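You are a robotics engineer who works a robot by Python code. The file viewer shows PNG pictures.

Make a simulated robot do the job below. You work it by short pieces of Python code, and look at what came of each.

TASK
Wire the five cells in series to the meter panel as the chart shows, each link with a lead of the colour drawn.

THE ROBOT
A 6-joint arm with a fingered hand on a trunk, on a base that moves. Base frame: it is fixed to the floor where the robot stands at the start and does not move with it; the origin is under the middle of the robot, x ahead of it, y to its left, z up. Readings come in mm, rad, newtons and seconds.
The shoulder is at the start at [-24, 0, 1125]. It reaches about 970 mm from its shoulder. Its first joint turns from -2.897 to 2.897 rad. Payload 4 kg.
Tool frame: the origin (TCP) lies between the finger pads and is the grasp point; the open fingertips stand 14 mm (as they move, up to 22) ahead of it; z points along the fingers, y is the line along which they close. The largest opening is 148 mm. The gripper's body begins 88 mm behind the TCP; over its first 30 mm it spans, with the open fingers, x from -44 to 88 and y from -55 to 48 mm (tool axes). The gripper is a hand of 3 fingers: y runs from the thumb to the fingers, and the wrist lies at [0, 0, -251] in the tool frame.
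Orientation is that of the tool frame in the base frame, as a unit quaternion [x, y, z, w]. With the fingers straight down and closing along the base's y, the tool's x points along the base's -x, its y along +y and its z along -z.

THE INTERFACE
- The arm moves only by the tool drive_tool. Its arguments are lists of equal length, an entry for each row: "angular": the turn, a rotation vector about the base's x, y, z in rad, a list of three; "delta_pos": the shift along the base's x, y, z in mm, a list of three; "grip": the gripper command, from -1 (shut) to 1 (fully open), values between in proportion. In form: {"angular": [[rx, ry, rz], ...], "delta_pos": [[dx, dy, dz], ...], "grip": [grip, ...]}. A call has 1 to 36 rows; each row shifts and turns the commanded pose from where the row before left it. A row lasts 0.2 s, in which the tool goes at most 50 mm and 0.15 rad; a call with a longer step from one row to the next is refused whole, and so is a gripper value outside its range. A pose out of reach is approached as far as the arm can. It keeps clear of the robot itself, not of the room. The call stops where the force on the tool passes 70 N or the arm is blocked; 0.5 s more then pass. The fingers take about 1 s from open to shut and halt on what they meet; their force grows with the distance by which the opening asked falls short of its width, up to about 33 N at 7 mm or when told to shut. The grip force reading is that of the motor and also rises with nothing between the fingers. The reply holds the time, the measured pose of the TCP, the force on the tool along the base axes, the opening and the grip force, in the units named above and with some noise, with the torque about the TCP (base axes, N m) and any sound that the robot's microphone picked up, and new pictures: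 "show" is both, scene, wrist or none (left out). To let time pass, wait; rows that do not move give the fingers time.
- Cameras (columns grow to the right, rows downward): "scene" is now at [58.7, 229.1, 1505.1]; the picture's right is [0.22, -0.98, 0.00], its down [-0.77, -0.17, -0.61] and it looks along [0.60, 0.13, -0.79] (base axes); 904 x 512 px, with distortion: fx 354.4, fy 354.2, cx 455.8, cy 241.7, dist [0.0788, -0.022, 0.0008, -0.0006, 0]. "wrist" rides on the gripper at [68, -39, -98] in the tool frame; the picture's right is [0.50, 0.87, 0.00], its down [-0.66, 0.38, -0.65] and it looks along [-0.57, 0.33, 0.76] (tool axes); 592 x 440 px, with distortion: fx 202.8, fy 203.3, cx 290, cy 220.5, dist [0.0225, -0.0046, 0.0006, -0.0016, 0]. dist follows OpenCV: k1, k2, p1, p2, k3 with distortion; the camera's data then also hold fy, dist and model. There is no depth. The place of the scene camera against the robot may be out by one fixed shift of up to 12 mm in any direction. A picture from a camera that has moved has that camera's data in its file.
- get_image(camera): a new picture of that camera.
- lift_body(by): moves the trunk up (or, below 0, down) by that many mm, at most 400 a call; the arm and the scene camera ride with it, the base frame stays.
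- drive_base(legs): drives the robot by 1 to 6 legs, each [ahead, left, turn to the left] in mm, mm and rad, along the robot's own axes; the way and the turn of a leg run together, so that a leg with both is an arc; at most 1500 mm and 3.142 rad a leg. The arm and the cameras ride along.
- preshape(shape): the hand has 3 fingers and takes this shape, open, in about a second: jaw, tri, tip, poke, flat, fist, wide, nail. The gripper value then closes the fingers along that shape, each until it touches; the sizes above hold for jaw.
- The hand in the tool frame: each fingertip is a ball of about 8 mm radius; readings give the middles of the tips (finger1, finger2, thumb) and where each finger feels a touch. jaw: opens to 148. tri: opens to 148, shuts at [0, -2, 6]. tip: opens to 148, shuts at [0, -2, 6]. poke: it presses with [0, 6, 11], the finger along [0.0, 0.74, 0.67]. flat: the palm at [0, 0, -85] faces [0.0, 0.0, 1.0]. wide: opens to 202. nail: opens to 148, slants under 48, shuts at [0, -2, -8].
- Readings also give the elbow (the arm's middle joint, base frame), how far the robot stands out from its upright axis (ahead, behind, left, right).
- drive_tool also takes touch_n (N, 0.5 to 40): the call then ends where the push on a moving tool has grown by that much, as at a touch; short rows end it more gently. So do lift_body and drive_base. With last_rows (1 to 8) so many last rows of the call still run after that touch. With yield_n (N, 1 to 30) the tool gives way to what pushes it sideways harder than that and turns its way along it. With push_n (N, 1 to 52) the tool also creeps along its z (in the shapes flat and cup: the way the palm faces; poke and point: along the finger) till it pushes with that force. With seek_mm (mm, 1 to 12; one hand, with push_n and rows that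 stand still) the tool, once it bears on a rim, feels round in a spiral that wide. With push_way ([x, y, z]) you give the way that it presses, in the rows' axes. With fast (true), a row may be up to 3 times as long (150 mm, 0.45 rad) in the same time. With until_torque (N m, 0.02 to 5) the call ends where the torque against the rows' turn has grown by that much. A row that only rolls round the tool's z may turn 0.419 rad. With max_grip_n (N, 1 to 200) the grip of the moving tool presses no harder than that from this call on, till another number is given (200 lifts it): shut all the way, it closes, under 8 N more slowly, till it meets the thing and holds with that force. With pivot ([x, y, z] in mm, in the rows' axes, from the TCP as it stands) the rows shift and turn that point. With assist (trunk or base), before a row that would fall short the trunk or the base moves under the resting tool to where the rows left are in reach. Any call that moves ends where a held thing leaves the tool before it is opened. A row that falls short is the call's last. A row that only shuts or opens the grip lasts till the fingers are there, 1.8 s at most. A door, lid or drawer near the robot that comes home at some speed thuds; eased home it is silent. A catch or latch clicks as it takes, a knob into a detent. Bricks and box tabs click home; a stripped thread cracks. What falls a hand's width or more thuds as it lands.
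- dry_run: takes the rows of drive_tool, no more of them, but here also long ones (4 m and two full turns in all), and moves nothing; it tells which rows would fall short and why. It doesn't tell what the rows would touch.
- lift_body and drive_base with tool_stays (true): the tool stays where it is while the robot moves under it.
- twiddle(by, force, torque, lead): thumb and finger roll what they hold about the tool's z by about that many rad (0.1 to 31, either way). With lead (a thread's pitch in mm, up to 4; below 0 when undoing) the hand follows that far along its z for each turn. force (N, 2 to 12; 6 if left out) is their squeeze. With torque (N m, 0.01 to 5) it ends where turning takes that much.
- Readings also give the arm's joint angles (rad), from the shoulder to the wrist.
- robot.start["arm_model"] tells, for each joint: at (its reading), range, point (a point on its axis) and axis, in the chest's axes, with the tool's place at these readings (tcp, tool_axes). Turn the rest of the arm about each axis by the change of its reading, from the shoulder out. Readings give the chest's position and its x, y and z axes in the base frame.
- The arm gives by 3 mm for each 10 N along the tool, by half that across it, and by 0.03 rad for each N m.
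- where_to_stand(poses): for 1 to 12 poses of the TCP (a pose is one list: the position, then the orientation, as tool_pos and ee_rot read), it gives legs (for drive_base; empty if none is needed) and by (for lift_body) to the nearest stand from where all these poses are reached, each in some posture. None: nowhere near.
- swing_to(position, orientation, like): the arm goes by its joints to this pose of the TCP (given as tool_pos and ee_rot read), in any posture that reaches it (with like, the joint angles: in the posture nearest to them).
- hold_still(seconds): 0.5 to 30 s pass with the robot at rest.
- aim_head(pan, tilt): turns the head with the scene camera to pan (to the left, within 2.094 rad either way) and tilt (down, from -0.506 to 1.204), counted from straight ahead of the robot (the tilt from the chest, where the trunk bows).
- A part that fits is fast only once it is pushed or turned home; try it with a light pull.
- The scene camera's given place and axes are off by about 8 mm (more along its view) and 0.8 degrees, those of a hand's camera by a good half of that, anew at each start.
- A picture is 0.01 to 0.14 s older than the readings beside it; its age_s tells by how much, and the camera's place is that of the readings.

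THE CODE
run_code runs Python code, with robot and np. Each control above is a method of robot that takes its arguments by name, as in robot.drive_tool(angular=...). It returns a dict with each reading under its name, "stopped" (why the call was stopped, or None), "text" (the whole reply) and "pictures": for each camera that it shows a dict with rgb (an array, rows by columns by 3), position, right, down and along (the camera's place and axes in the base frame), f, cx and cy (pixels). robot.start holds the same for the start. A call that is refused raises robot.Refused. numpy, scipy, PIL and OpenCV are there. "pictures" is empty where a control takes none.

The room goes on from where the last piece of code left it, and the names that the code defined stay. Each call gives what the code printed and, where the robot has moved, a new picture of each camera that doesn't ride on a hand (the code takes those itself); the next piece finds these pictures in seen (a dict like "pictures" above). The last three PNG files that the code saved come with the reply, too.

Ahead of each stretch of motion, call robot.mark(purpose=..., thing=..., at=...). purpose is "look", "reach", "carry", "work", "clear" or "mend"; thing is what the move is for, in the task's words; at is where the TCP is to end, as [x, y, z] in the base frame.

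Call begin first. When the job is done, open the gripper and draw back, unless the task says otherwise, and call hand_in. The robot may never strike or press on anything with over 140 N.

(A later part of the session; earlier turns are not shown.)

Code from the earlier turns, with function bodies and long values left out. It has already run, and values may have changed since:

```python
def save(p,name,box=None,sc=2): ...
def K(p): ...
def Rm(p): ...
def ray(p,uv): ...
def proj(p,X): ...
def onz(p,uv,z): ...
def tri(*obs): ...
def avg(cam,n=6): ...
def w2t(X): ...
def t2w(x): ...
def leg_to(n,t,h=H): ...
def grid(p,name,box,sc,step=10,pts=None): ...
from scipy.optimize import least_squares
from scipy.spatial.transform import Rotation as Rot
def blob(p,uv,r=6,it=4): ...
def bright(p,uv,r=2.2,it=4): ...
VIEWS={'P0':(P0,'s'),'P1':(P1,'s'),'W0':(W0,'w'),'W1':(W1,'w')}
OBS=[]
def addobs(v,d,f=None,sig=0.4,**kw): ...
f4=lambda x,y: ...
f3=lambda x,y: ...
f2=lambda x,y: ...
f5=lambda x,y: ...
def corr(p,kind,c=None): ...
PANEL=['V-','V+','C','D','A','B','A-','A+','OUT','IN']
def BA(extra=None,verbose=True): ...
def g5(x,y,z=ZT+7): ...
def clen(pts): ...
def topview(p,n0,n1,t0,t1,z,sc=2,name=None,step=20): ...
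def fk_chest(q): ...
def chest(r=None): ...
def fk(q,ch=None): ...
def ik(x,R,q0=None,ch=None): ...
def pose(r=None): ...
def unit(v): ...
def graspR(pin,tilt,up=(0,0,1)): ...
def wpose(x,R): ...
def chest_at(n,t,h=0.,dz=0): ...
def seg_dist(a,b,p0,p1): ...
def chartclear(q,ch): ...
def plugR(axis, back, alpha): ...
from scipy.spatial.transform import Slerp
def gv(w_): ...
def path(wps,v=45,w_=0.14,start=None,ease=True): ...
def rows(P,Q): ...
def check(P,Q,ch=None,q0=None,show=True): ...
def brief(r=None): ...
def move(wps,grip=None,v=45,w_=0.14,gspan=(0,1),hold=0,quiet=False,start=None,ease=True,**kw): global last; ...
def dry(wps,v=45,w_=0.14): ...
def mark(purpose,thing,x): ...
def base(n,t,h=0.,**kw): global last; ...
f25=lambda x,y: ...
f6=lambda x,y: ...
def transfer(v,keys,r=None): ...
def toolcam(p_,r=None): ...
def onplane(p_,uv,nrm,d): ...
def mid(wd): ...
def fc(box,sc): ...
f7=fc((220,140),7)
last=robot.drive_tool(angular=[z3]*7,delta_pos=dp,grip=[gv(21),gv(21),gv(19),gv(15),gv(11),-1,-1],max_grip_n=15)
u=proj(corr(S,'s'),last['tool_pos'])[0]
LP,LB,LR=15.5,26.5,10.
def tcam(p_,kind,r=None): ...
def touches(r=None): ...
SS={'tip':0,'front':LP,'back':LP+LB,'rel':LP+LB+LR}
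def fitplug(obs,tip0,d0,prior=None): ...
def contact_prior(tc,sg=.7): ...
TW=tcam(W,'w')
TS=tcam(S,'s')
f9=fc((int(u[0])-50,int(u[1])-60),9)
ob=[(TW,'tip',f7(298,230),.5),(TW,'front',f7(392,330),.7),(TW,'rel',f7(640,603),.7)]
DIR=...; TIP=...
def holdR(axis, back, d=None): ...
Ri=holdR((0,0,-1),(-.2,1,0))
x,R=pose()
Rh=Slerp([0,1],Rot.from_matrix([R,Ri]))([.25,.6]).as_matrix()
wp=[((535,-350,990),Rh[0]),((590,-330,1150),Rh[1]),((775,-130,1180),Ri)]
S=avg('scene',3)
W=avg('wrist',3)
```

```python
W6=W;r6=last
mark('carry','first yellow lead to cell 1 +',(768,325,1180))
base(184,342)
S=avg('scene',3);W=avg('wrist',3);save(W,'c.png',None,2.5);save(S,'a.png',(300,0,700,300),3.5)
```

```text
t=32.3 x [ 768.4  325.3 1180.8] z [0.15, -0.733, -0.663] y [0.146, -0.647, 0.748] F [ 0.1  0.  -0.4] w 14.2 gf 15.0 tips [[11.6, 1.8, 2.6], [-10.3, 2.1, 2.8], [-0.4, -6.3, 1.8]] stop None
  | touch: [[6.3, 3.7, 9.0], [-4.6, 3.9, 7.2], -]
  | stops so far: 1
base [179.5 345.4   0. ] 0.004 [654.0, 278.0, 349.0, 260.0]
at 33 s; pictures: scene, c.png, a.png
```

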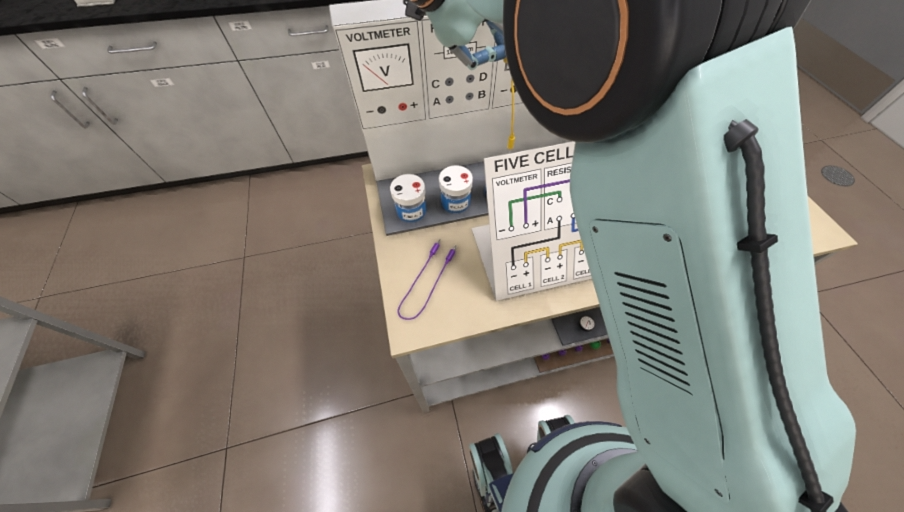

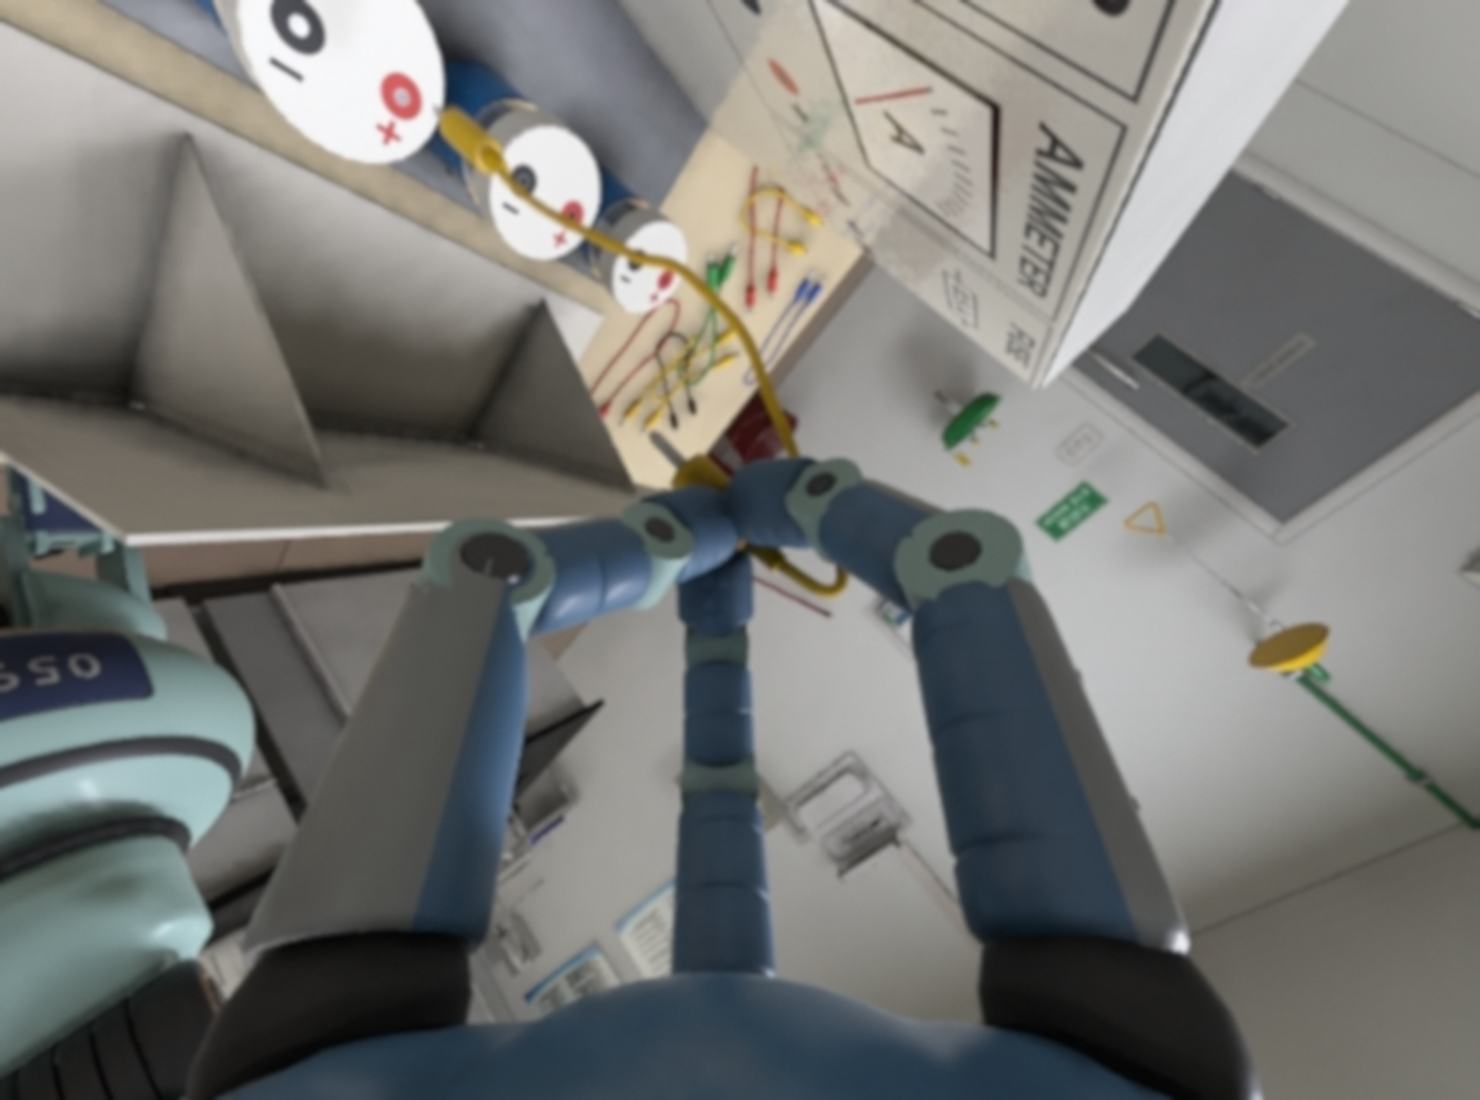

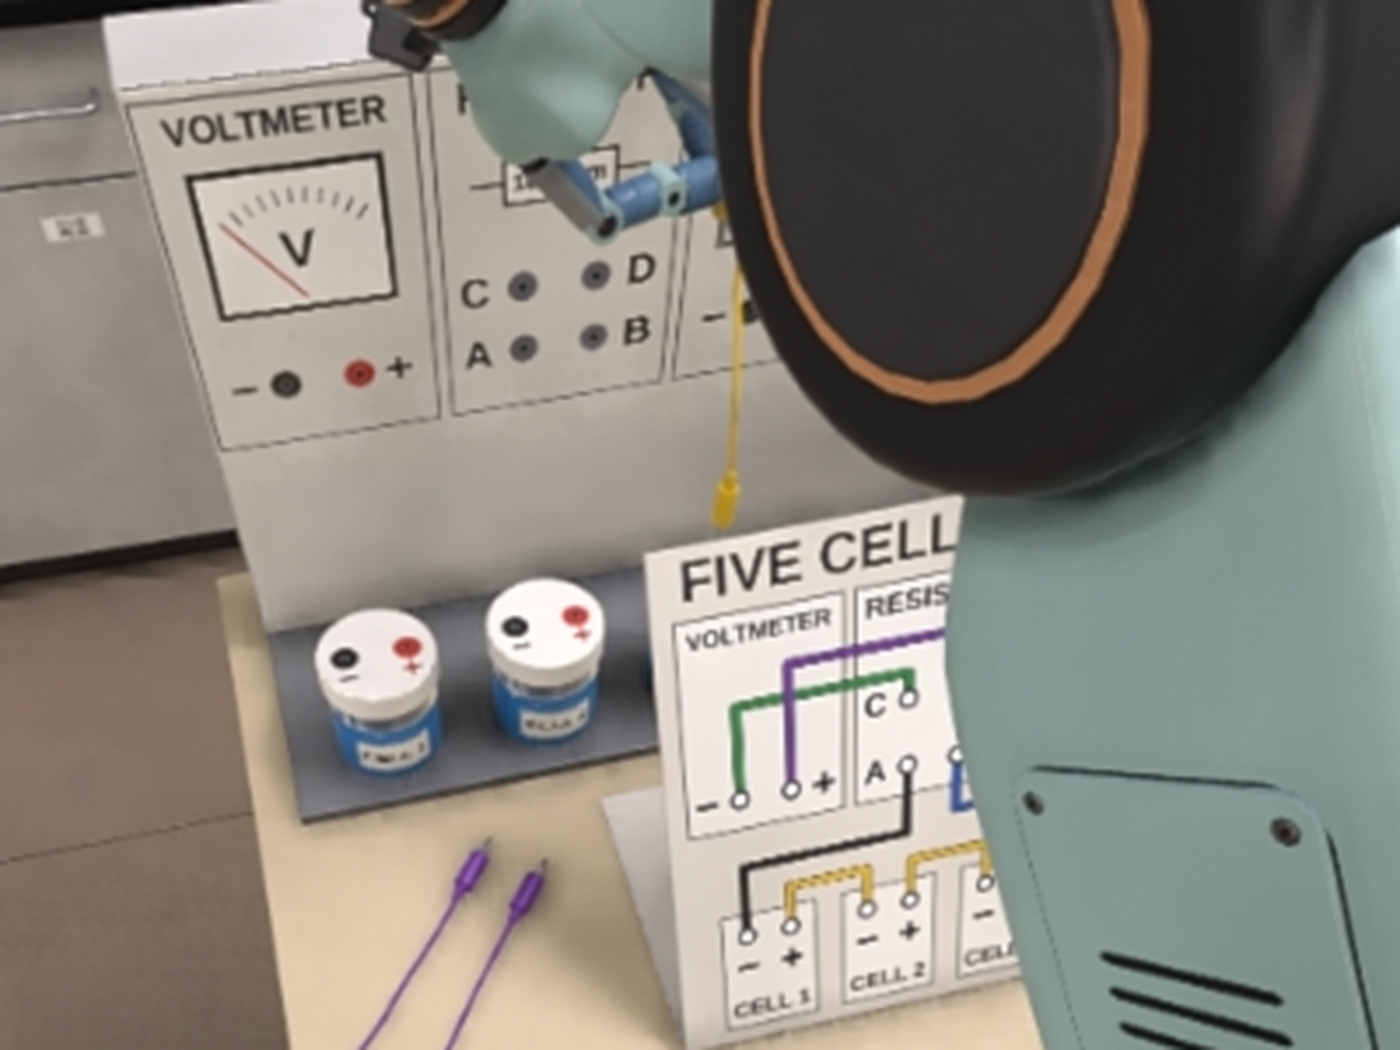

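```python
S=avg('scene',6);W=avg('wrist',6)
VIEWS['S7']=(S,'s');VIEWS['W7']=(W,'w');S7,W7=S,W
f35=fc((300,0),3.5)
transfer('S7',['V-','V+','C','D','A','B','cV-','c1-'])
addobs('S7',{'1-':f35(344,658),'1+':f35(408,647),'2-':f35(515,627),'2+':f35(576,616)},blob,r=5)
addobs('S7',{'chTL':f35(643,553),'pTL':f35(119,91),'pTLb':f35(103,17),'tFL':(391.5,357)},sig=.8)
addobs('W7',{'3-':f25(298,25),'3+':f25(401,96),'4-':f25(523,178),'4+':f25(573,213),'5-':f25(635,265),'5+':f25(664,281),'chTL':f25(128,541),'pTR':f25(1037,387)},sig=.6)
def ex(c,X,ix): return [(X[ix['tFR']][2]-799.8)/.5,(X[ix['y1tip']][2]-806.3)/.5,(X[ix['k1tip']][2]-806.3)/1.]
PT=BA(ex)
for k in PT: print(k,w2t(PT[k]),end='; ')
ZL=PT['1-'][2]; CS=corr(S,'s');CW=corr(W,'w'); print()
CELL={}
for v,k,uv,_ in OBS:
    if v in('S7','W7') and k[0] in '12345': CELL[k]=w2t(onz(corr(*VIEWS[v]),uv,ZL)); print(k,CELL[k])
print('B front',w2t(tri((CW,f25(449,115)),(CS,f35(723,524)))[0]),tri((CW,f25(449,115)),(CS,f35(723,524)))[1])
print('B back',w2t(tri((CW,f25(486,155)),(CS,f35(729,484)))[0]))
topview(CW,640,900,-20,360,ZL,3,'a.png');topview(CS,640,900,330,620,ZL,3,'b.png');grid(W,'c.png',(80,0,340,260),5,20)
```

```text
rms 0.6881347410909523 {'s': (array([-4.4,  0.5,  8.2]), [0.04, -0.07, -0.1]), 'w': (array([ 0.7, -2.7,  0.4]), [-0.32, 0.03, -0.03])}
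1+ [774.9 492.1 897.6]; 1- [775.4 531.9 897.6]; A [ 889.   386.1 1013.2]; A+ [ 888.5  196.9 1013.2]; A- [ 888.6  241.  1013.2]; B [ 888.9  342.1 1013.2]; C [ 889.   386.1 1053.1]; D [ 888.9  342.  1053.1]; IN [ 888.1   52.2 1013.2]; OUT [ 888.2   96.1 1013.2]; V+ [ 889.2  487.2 1013.3]; V- [ 889.3  531.  1013.2]; c1- [539.6 342.4 866.2]; c3+ [539.3 170.4 866.2]; c5+ [539.1  24.5 865.6]; cA- [582.  149.9 942.1]; cD [600.2 216.2 977.9]; cIN [581.5  25.2 942.4]; cV- [583.5 342.  941. ]; chBL [501.5 380.1 810.9]; chBR [500.5 -12.  810.9]; chTL [ 654.8  382.7 1063.6]; chTR [ 653.6  -15.7 1063.6]; k1tip [ 578.1 -275.1  806.7]; k2tip [ 612.5 -294.5  807.5]; pTL [ 888.6  578.5 1179.8]; pTLb [ 958.6  579.8 1179.7]; pTR [ 892.     3.1 1179.6]; tBR [ 964.1 -426.1  799.6]; tFL [448.1 608.6 799.6]; tFR [ 447.7 -424.7  799.6]; y1tip [ 493.8 -320.6  806.4]; y2tip [ 485.9 -359.9  804.8]; 
1- [776.  531.5 897.6]
1+ [775.3 491.5 897.6]
2- [775.9 421.5 897.6]
2+ [775.  381.5 897.6]
3- [774.7 310.8 897.6]
3+ [774.7 270.6 897.6]
4- [775.8 200.8 897.6]
4+ [775.8 159.9 897.6]
5- [770.3  88.1 897.6]
5+ [772.6  49.6 897.6]
B front [785.7 281.5 945.6] [3.5, 3.5]
B back [785.1 282.3 977.7]
at 34 s; pictures: a.png, b.png, c.png
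```

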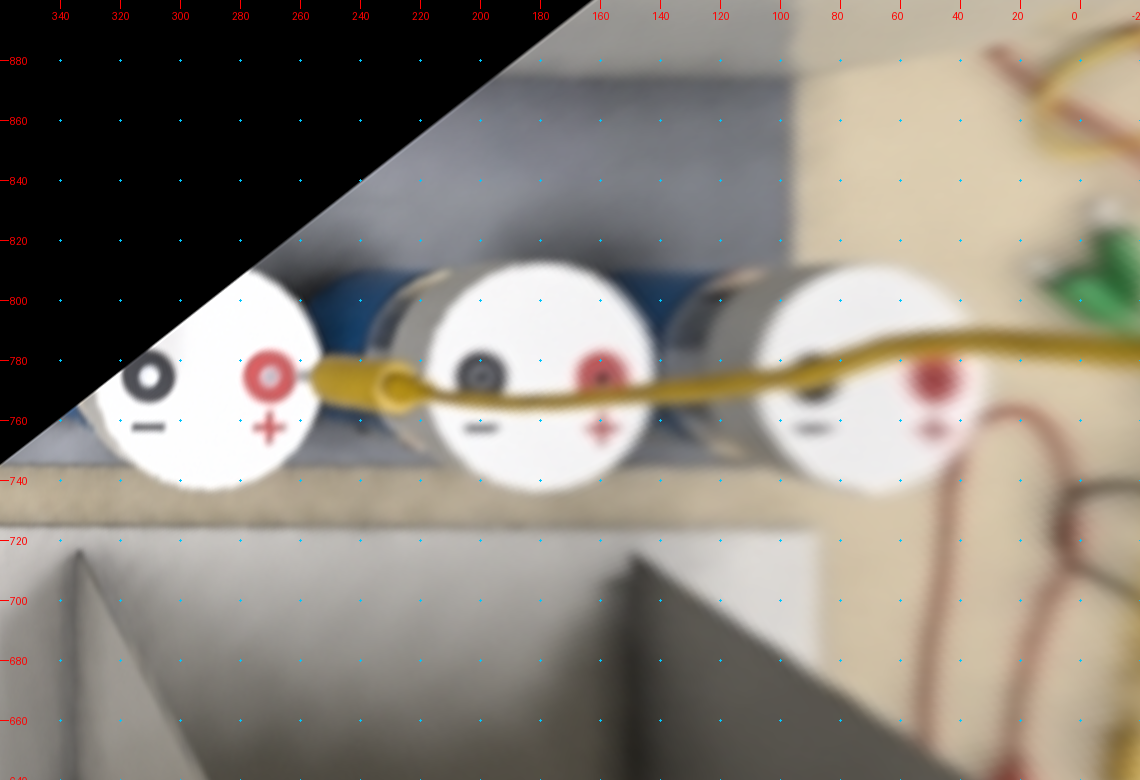

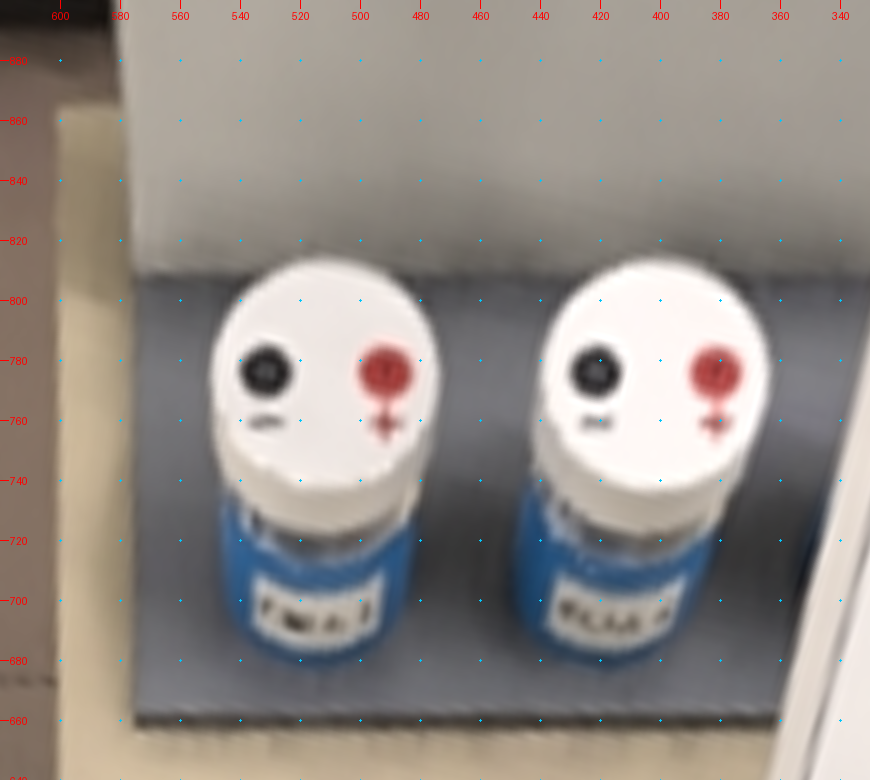

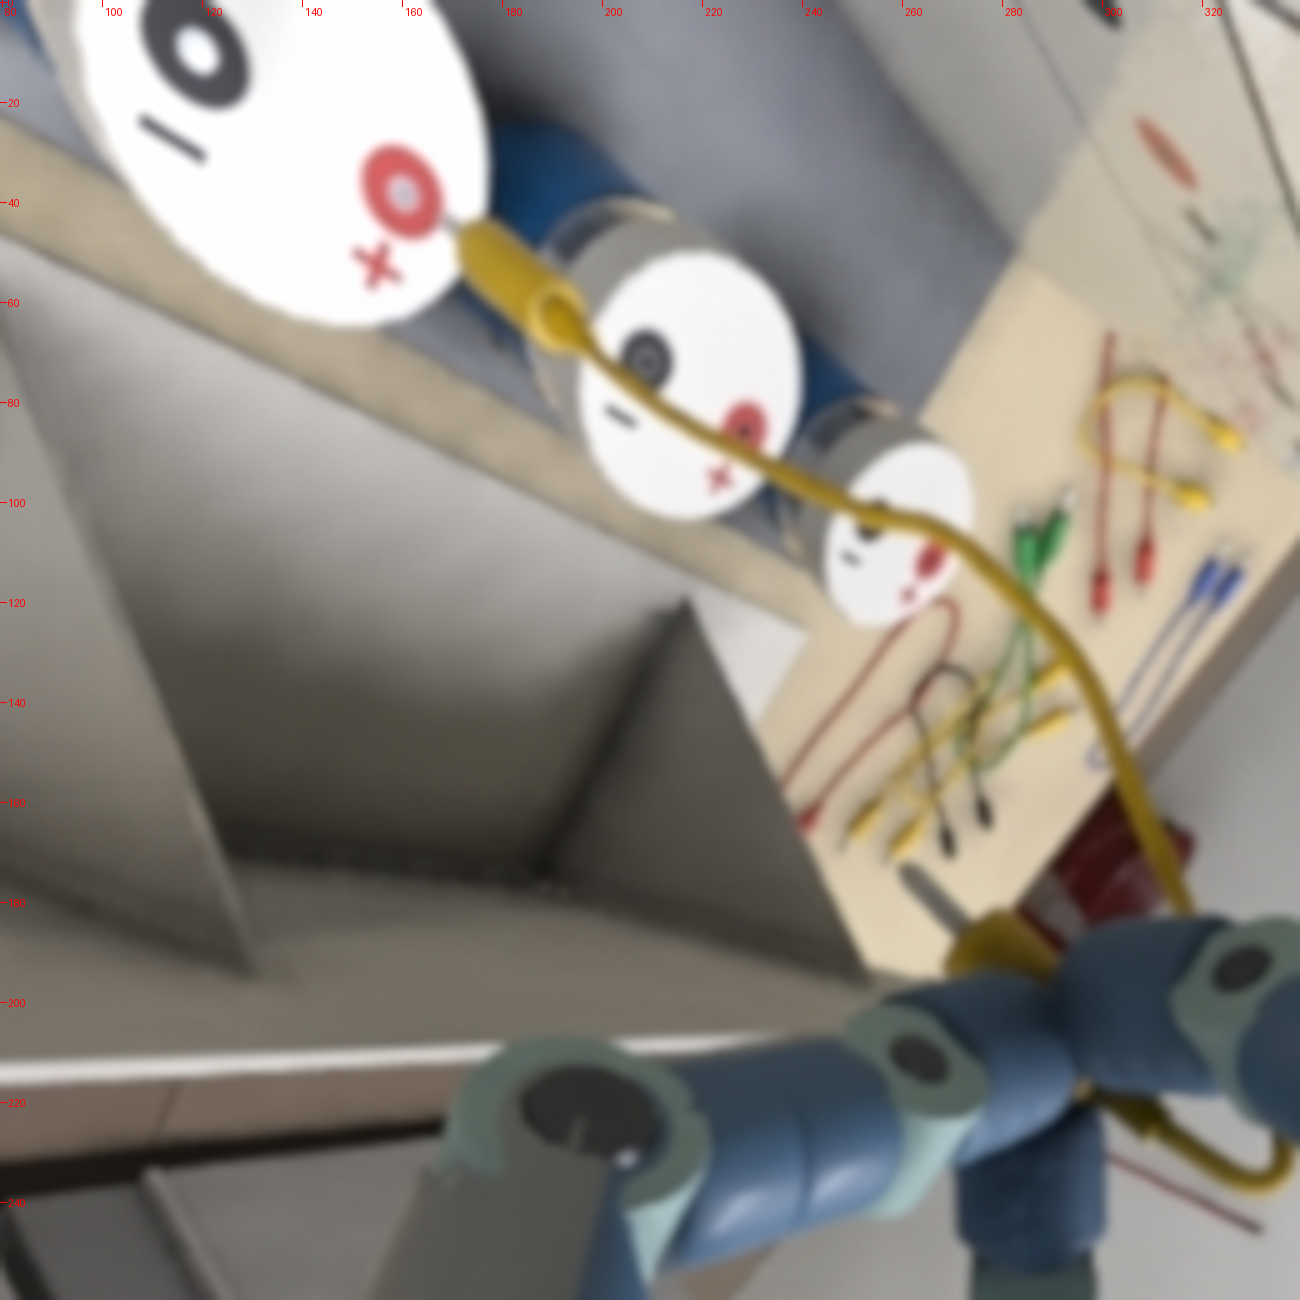

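```python
ZL=897.6;NC=775.3
for i in range(5):
    CELL['%d-'%(i+1)]=np.array([NC,531.7-110.5*i,ZL]);CELL['%d+'%(i+1)]=np.array([NC,491.6-110.5*i,ZL])
bt=np.array([786,266,ZL])
def arc(th,r,n): return np.array([n,bt[1]+r*np.sin(np.radians(th)),ZL+r*np.cos(np.radians(th))])
wp=[(np.array([769,309,1156]),Ri),(arc(11,251,768),Ri),(arc(22,251,767),Ri),(arc(35,251,767),Ri),(arc(50,250,768),Ri)]
xpre=CELL['1+']+[0,0,14]-Ri@TIP
dry(wp+[(arc(65,247,770),Ri),(xpre,Ri)],v=20)
move(wp,v=14)
S=avg('scene',3);W=avg('wrist',3);save(W,'c.png',None,2.5);save(S,'a.png',(300,0,700,300),3.5)
```

```text
rows 18 ikerr 0.0 maxdq 0.04 chart fore/hand 265 161 q min [-0.53, 0.51, 0.99, -0.9, 1.39, 1.83] max [-0.26, 0.99, 1.29, -0.85, 1.51, 2.18] end [-0.53, 0.99, 0.99, -0.85, 1.47, 2.18]
every row is in reach
fingertips at the last pose, as now bent (base frame): [[411.0, 833.0, 952.0], [396.0, 819.0, 952.0], [399.0, 830.0, 947.0]]
t=37.5 x [ 769.5  457.5 1058. ] z [0.152, -0.733, -0.663] y [0.145, -0.647, 0.749] F [-0.5 -0.1 -0.5] w 14.2 gf 14.7 tips [[11.6, 1.8, 2.6], [-10.3, 2.1, 2.8], [-0.4, -6.3, 1.8]] stop None
  | touch: [[6.4, 3.6, 8.9], [-5.2, 3.8, 7.9], -]
  | joints allow a turn about the tool's z of: [0.873, -5.061]
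  | stops so far: 1
at 38 s; pictures: scene, c.png, a.png
```

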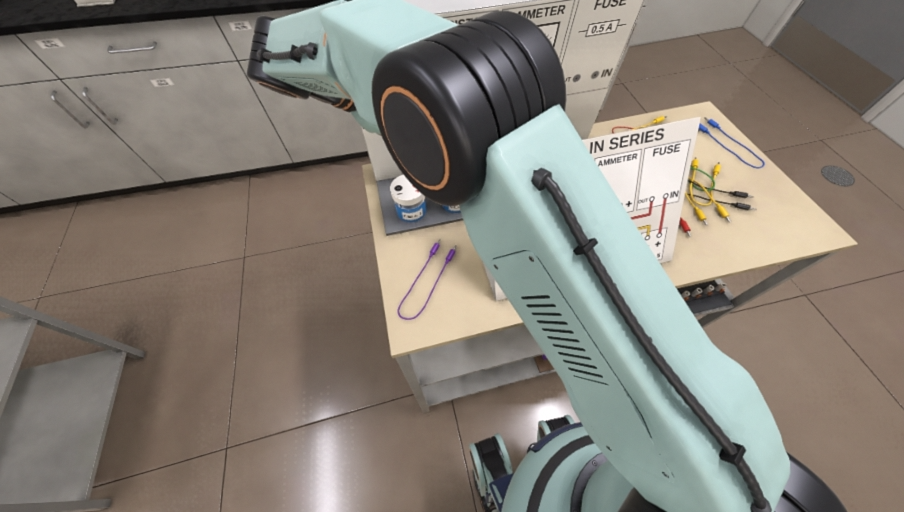

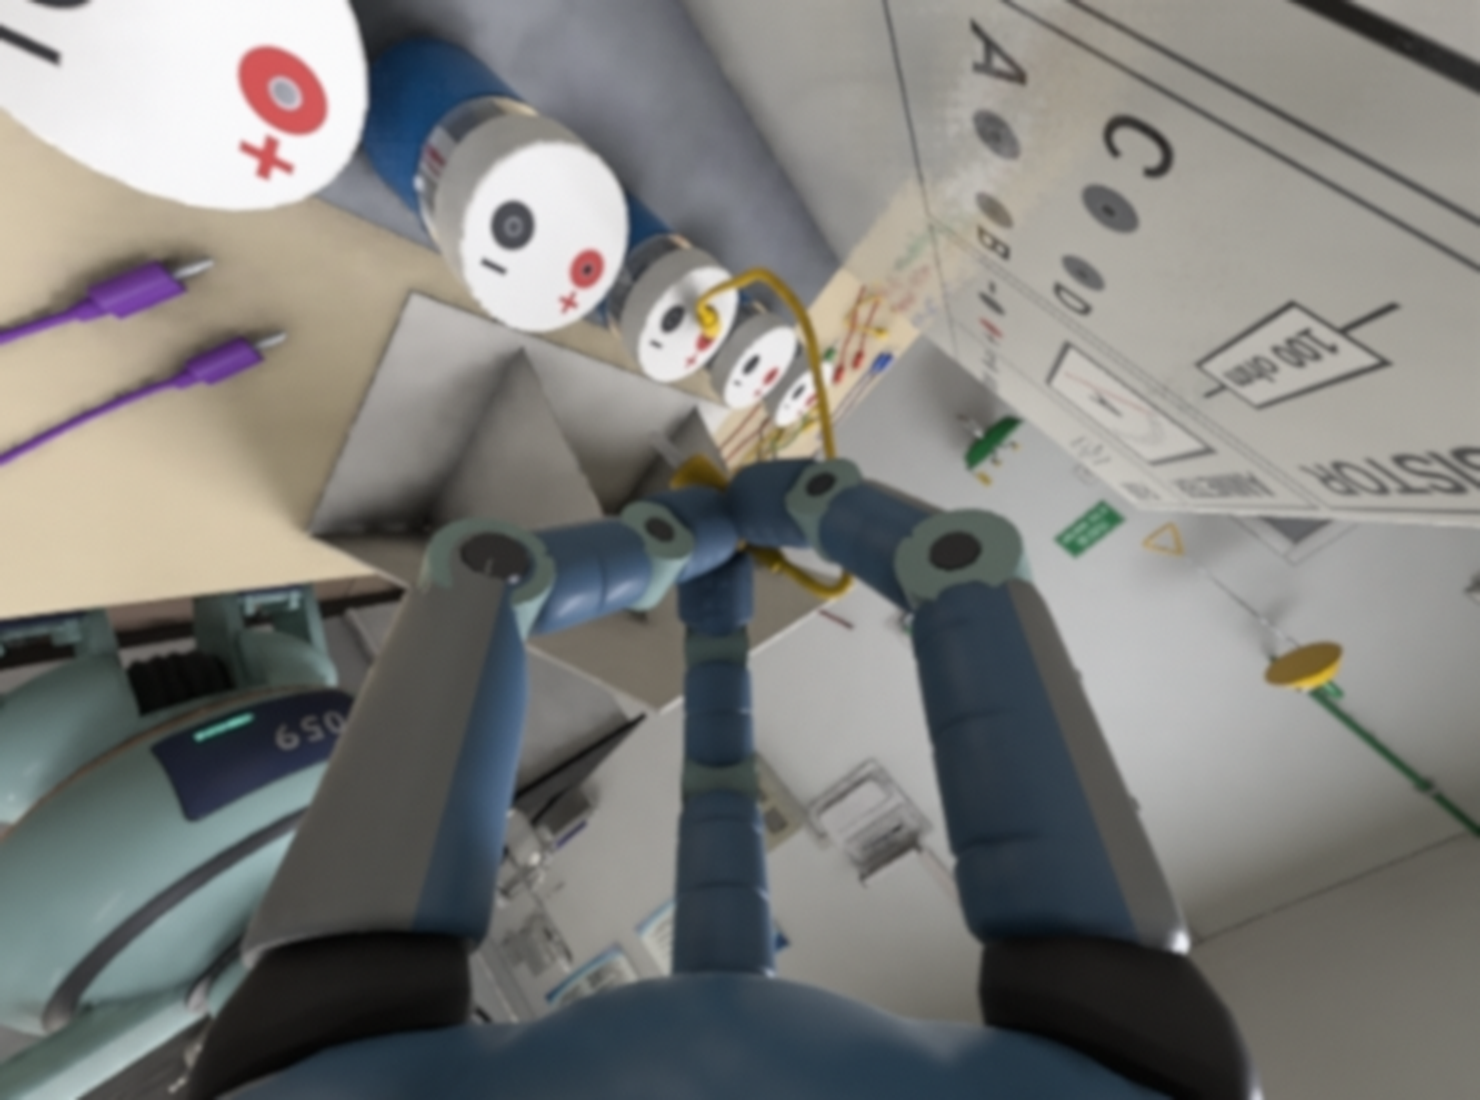

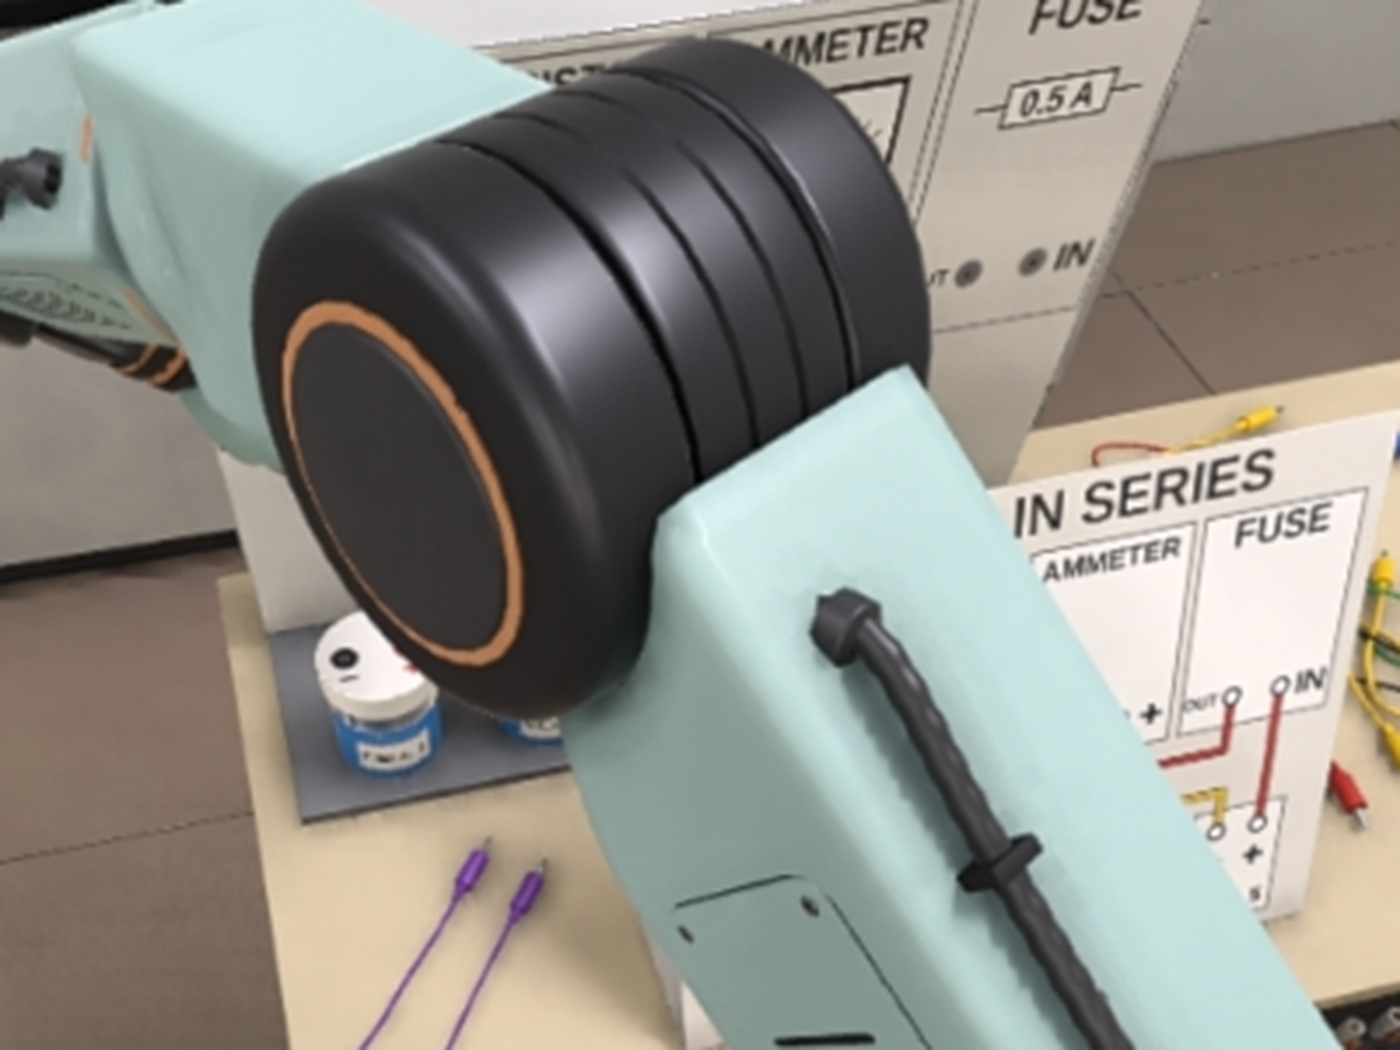

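```python
W=avg('wrist',5);VIEWS['W8']=(W,'w');W8=W
addobs('W8',{'1+':f25(284,91),'2-':f25(513,225),'2+':f25(588,269),'3-':f25(673,319),'4-':f25(751,365),'4+':f25(771,376),'C':f25(1110,209),'D':f25(1083,273),'A':f25(996,135),'B':f25(995,211)},sig=.5)
OBS[:]=[o for o in OBS if not(o[0]=='W7' and o[1] in('5-','5+'))]
grid(W,'b.png',(240,90,350,200),8,10)
move([(arc(65,247,770),Ri),(xpre,Ri)],v=16,hold=2)
W=avg('wrist',5);W9=W;save(W,'a.png',None,2.5);grid(W,'c.png',(210,120,350,260),8,10,proj(corr(W,'w'),t2w(CELL['1+'])))
```

```text
t=39.8 x [769.4 499.7 952.7] z [0.143, -0.735, -0.663] y [0.142, -0.648, 0.749] F [ 0.6 -0.1  0.3] w 14.2 gf 15.3 tips [[11.6, 1.8, 2.6], [-10.3, 2.1, 2.8], [-0.4, -6.3, 1.8]] stop None
  | mean force: [0.05, 0.07, -0.22]
  | touch: [[6.2, 3.1, 9.2], [-4.9, 4.3, 8.7], -]
  | joints allow a turn about the tool's z of: [0.698, -5.061]
  | stops so far: 1
at 40 s; pictures: scene, b.png, a.png, c.png
```

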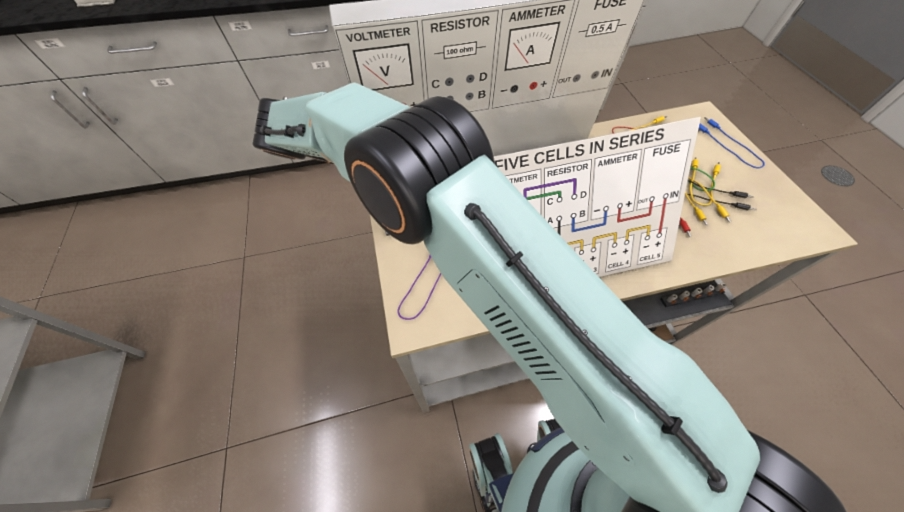

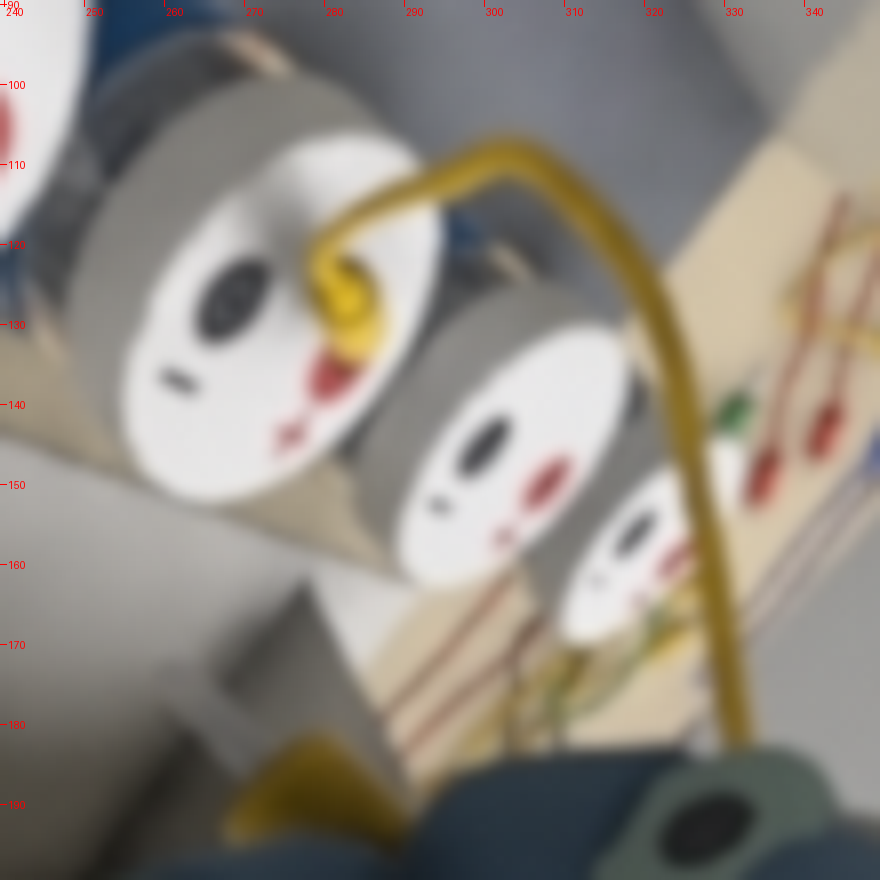

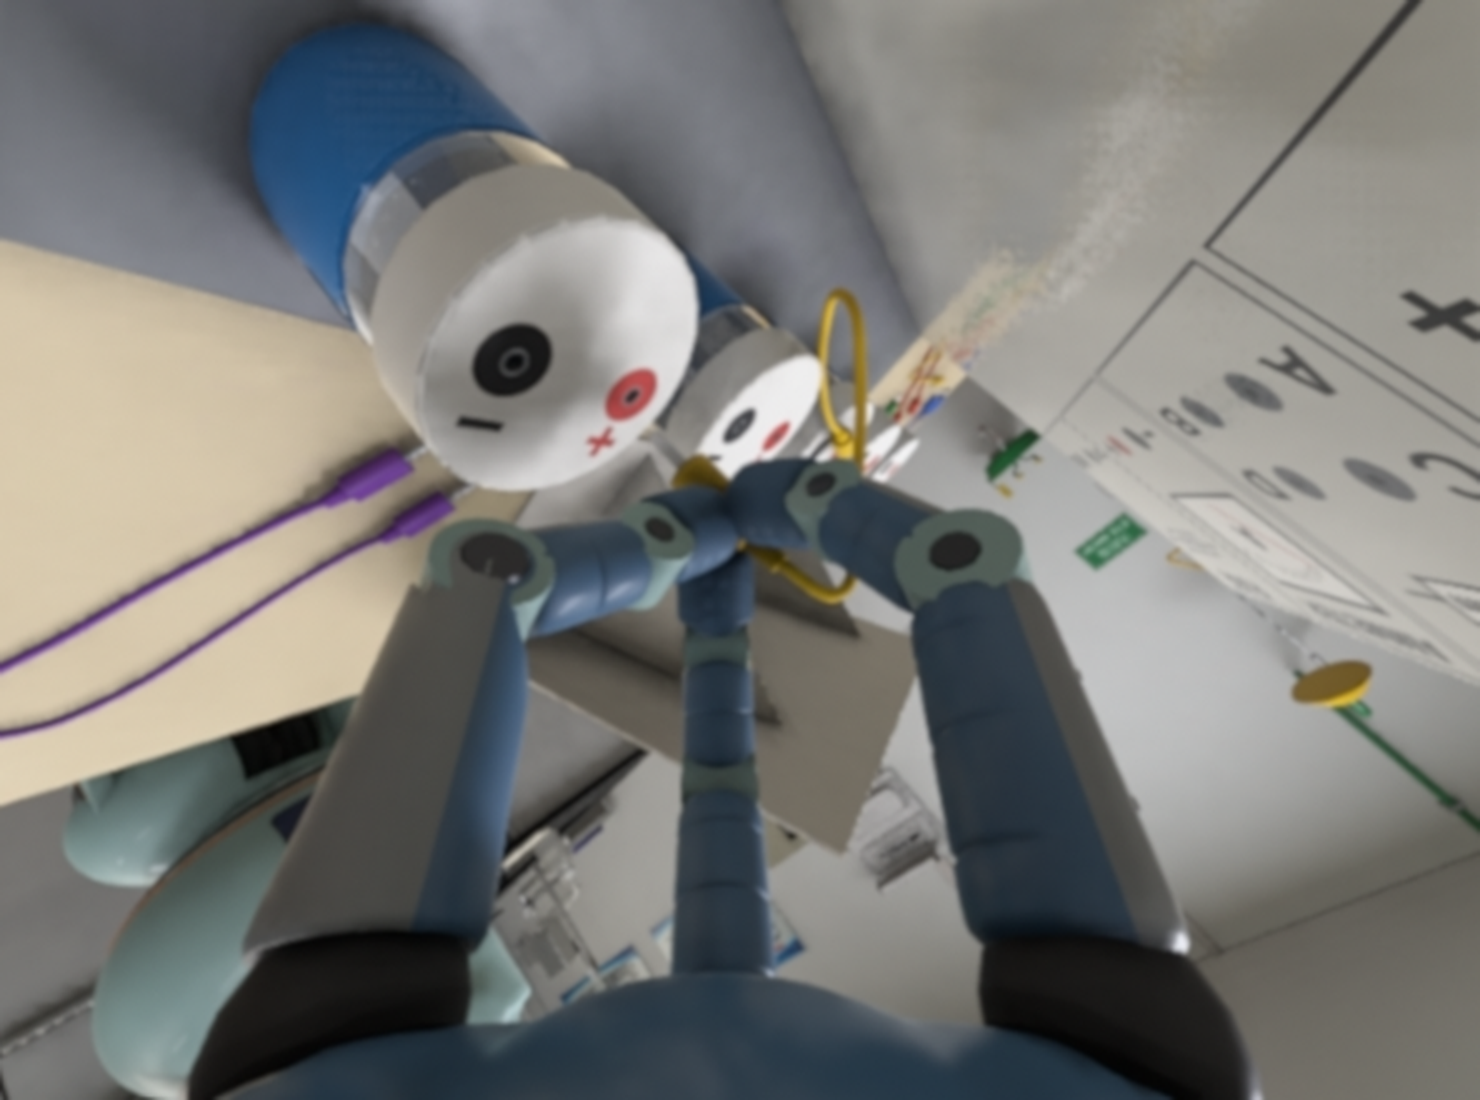

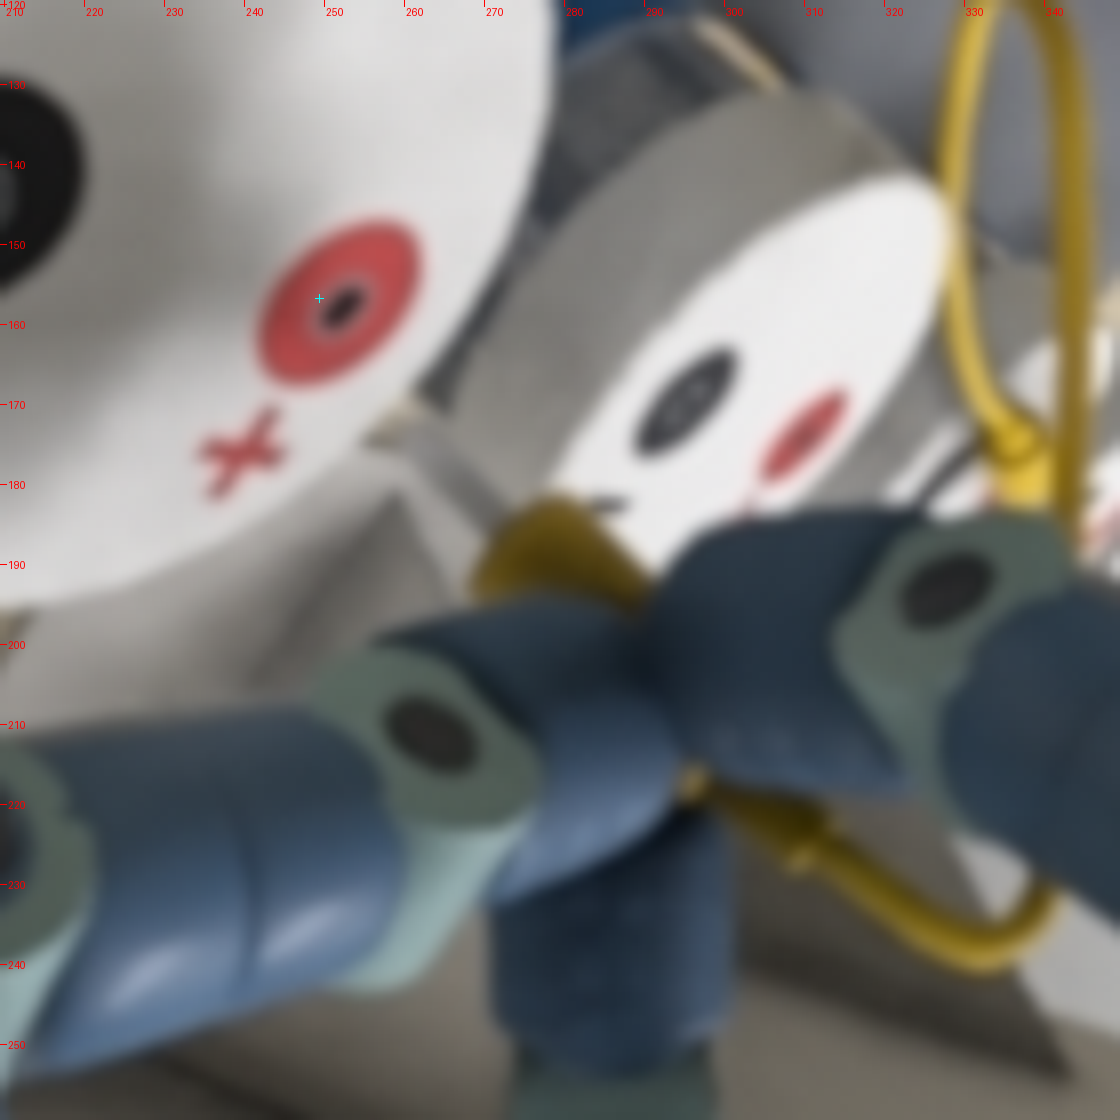

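```python
VIEWS['W9']=(W9,'w'); f8=fc((210,120),8)
addobs('W9',{'1+':f8(342,307),'1-':f25(514,360),'2-':f8(686,404),'2+':f8(803,436),'A':f25(1253,392),'C':f25(1380,479),'D':f25(1299,484),'B':f25(1202,412)},sig=.5)
def ex(c,X,ix):
    r=[(X[ix['tFR']][2]-799.8)/.5,(X[ix['y1tip']][2]-806.3)/.5,(X[ix['k1tip']][2]-806.3)/1.]
    ks=[k for k in ix if k[0] in '12345']; Y=w2t(X[[ix[k] for k in ks]]); A=np.array([[1,int(k[0]),k[1]=='+'] for k in ks],float)
    r+=list((Y[:,1]-A@np.linalg.lstsq(A,Y[:,1],rcond=None)[0])/.3); A2=np.c_[np.ones(len(ks)),Y[:,1]]; r+=list((Y[:,0]-A2@np.linalg.lstsq(A2,Y[:,0],rcond=None)[0])/.3)
    return r
PT=BA(ex)
for k in PT:
    if k[0] in '12345' or k in PANEL: print(k,w2t(PT[k]),end='; ')
print()
def resid(vs):
    for v in vs:
        c=corr(*VIEWS[v]); print(v,{k:np.round(proj(c,PT[k])[0]-uv,1).tolist() for vv,k,uv,_ in OBS if vv==v and k in PT})
resid(['W7','W8','W9'])
TW=tcam(W9,'w');print(TW['position'])
grid(W7,'c.png',(245,160,325,240),12,10)
TW7=TW
ob=[(TW,'tip',fc((80,0),5)(903,866),.5),(TW,'front',f8(515,548),.8),(TW,'rel',f8(815,845),.8)]
TIP,DIR=fitplug(ob,TIP,DIR,lambda tp,d:list(contact_prior(touches(),.4)(tp,d))+[(d[0]-.01)/.02])
x,R=pose();print('tip world',x+R@TIP,'dir',np.round(R@DIR,3),'socket',w2t(PT['1+']),w2t(onz(corr(W9,'w'),f8(342,307),PT['1+'][2])))
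```

```text
rms 0.666035378583108 {'s': (array([-5. , -0.4,  7.4]), [-0.0, -0.11, -0.16]), 'w': (array([ 0.8, -1.9,  0.3]), [-0.26, 0.1, -0.05])}
1+ [775.6 491.1 899.9]; 1- [776.  531.2 899.7]; 2+ [775.2 381.1 899.8]; 2- [775.3 421.2 899.8]; 3- [774.8 311.2 899.9]; 4+ [774.4 161.2 899.8]; 4- [774.5 201.3 899.8]; A [ 890.2  385.7 1014.5]; A+ [ 889.5  196.4 1014.6]; A- [ 889.7  240.6 1014.6]; B [ 890.1  341.6 1014.6]; C [ 890.4  385.8 1054.5]; D [ 890.1  341.5 1054.6]; IN [ 889.    51.7 1014.6]; OUT [ 889.2   95.6 1014.6]; V+ [ 890.6  486.8 1014.6]; V- [ 890.8  530.6 1014.6]; 
W7 {'3-': [0.8, -0.1], '4-': [0.3, 0.9], '4+': [-0.1, 0.6], 'chTL': [0.8, 0.1], 'pTR': [0.8, 0.8]}
W8 {'1+': [-1.2, -0.3], '2-': [-0.7, -0.1], '2+': [-0.9, -0.2], '3-': [-0.6, -0.1], '4-': [-0.2, -0.2], '4+': [-0.3, -0.0], 'C': [-0.5, -0.0], 'D': [-0.5, 0.2], 'A': [-0.4, -0.1], 'B': [-0.6, -0.2]}
W9 {'1+': [-0.1, -0.4], '1-': [-0.0, -0.1], '2-': [0.1, -0.3], '2+': [0.2, -0.1], 'A': [-0.3, -0.3], 'C': [-0.7, -0.4], 'D': [-0.4, -0.8], 'B': [-0.1, -0.1]}
[ 70.2 -39.6 -96.1]
tip [  0.9 -24.4  34.5] dir [0.006, -0.778, 0.628] alpha 51.1 res [-0.3  0.1  0.6 -0.5 -0.2  0.4  0.   0.1  0.7 -0.2] sd [0.5 0.4 0.9]
tip world [771.8 490.3 911.5] dir [-0.  0. -1.] socket [775.6 491.1 899.9] [775.3 490.8 899.9]
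at 40 s; pictures: c.png
```

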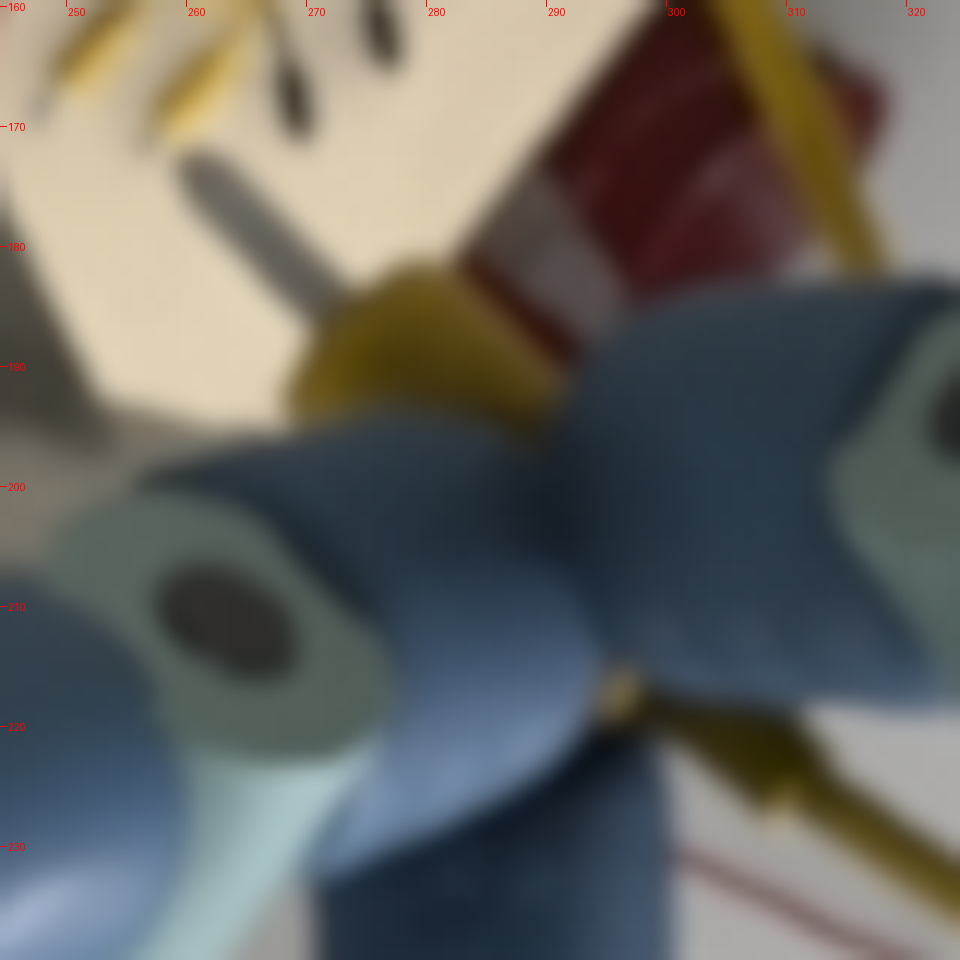

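```python
np.set_printoptions(precision=2,suppress=True)
ZL=899.8
for i in range(5):
    CELL['%d-'%(i+1)]=np.array([775.6-.4*i,531.2-110*i,ZL]);CELL['%d+'%(i+1)]=np.array([775.5-.4*i,491.1-110*i,ZL])
x,R=pose(); tg=CELL['1+']-R@TIP
mark('carry','first yellow lead into cell 1 +',tg+[0,0,-15])
move([(tg+[0,0,5],R),(tg+[0,0,2.5],R)],v=5,quiet=True)
W=avg('wrist',3);grid(W,'b.png',(225,140,305,220),11,10)
x,R=pose();print(x+R@TIP)
move([(x+[0,0,-9],R)],v=1,touch_n=2.5,ease=False)
x,R=pose();print(x+R@TIP)
W=avg('wrist',3);grid(W,'c.png',(225,140,305,220),11,10)
```

```text
[776.34 492.61 901.93]
t=43.3 x [774.35 501.03 936.  ] z [0.143, -0.735, -0.663] y [0.142, -0.648, 0.749] F [-0.12  0.19 -0.5 ] w 14.2 gf 14.5 tips [[11.6, 1.8, 2.6], [-10.3, 2.1, 2.8], [-0.4, -6.3, 1.8]] stop stopped in row 9: the force on the tool changed by as much as was asked; the commanded pose now lies on the row's line, as far along as the tool got
  | touch: [[6.1, 3.7, 8.0], [-5.7, 4.5, 8.2], -]
  | joints allow a turn about the tool's z of: [0.698, -5.061]
  | stops so far: 1
  | stopped in row 9: the force on the tool changed by as much as was asked; the commanded pose now lies on the row's line, as far along as the tool got
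[776.72 491.68 894.83]
at 43 s; pictures: scene, b.png, c.png
```

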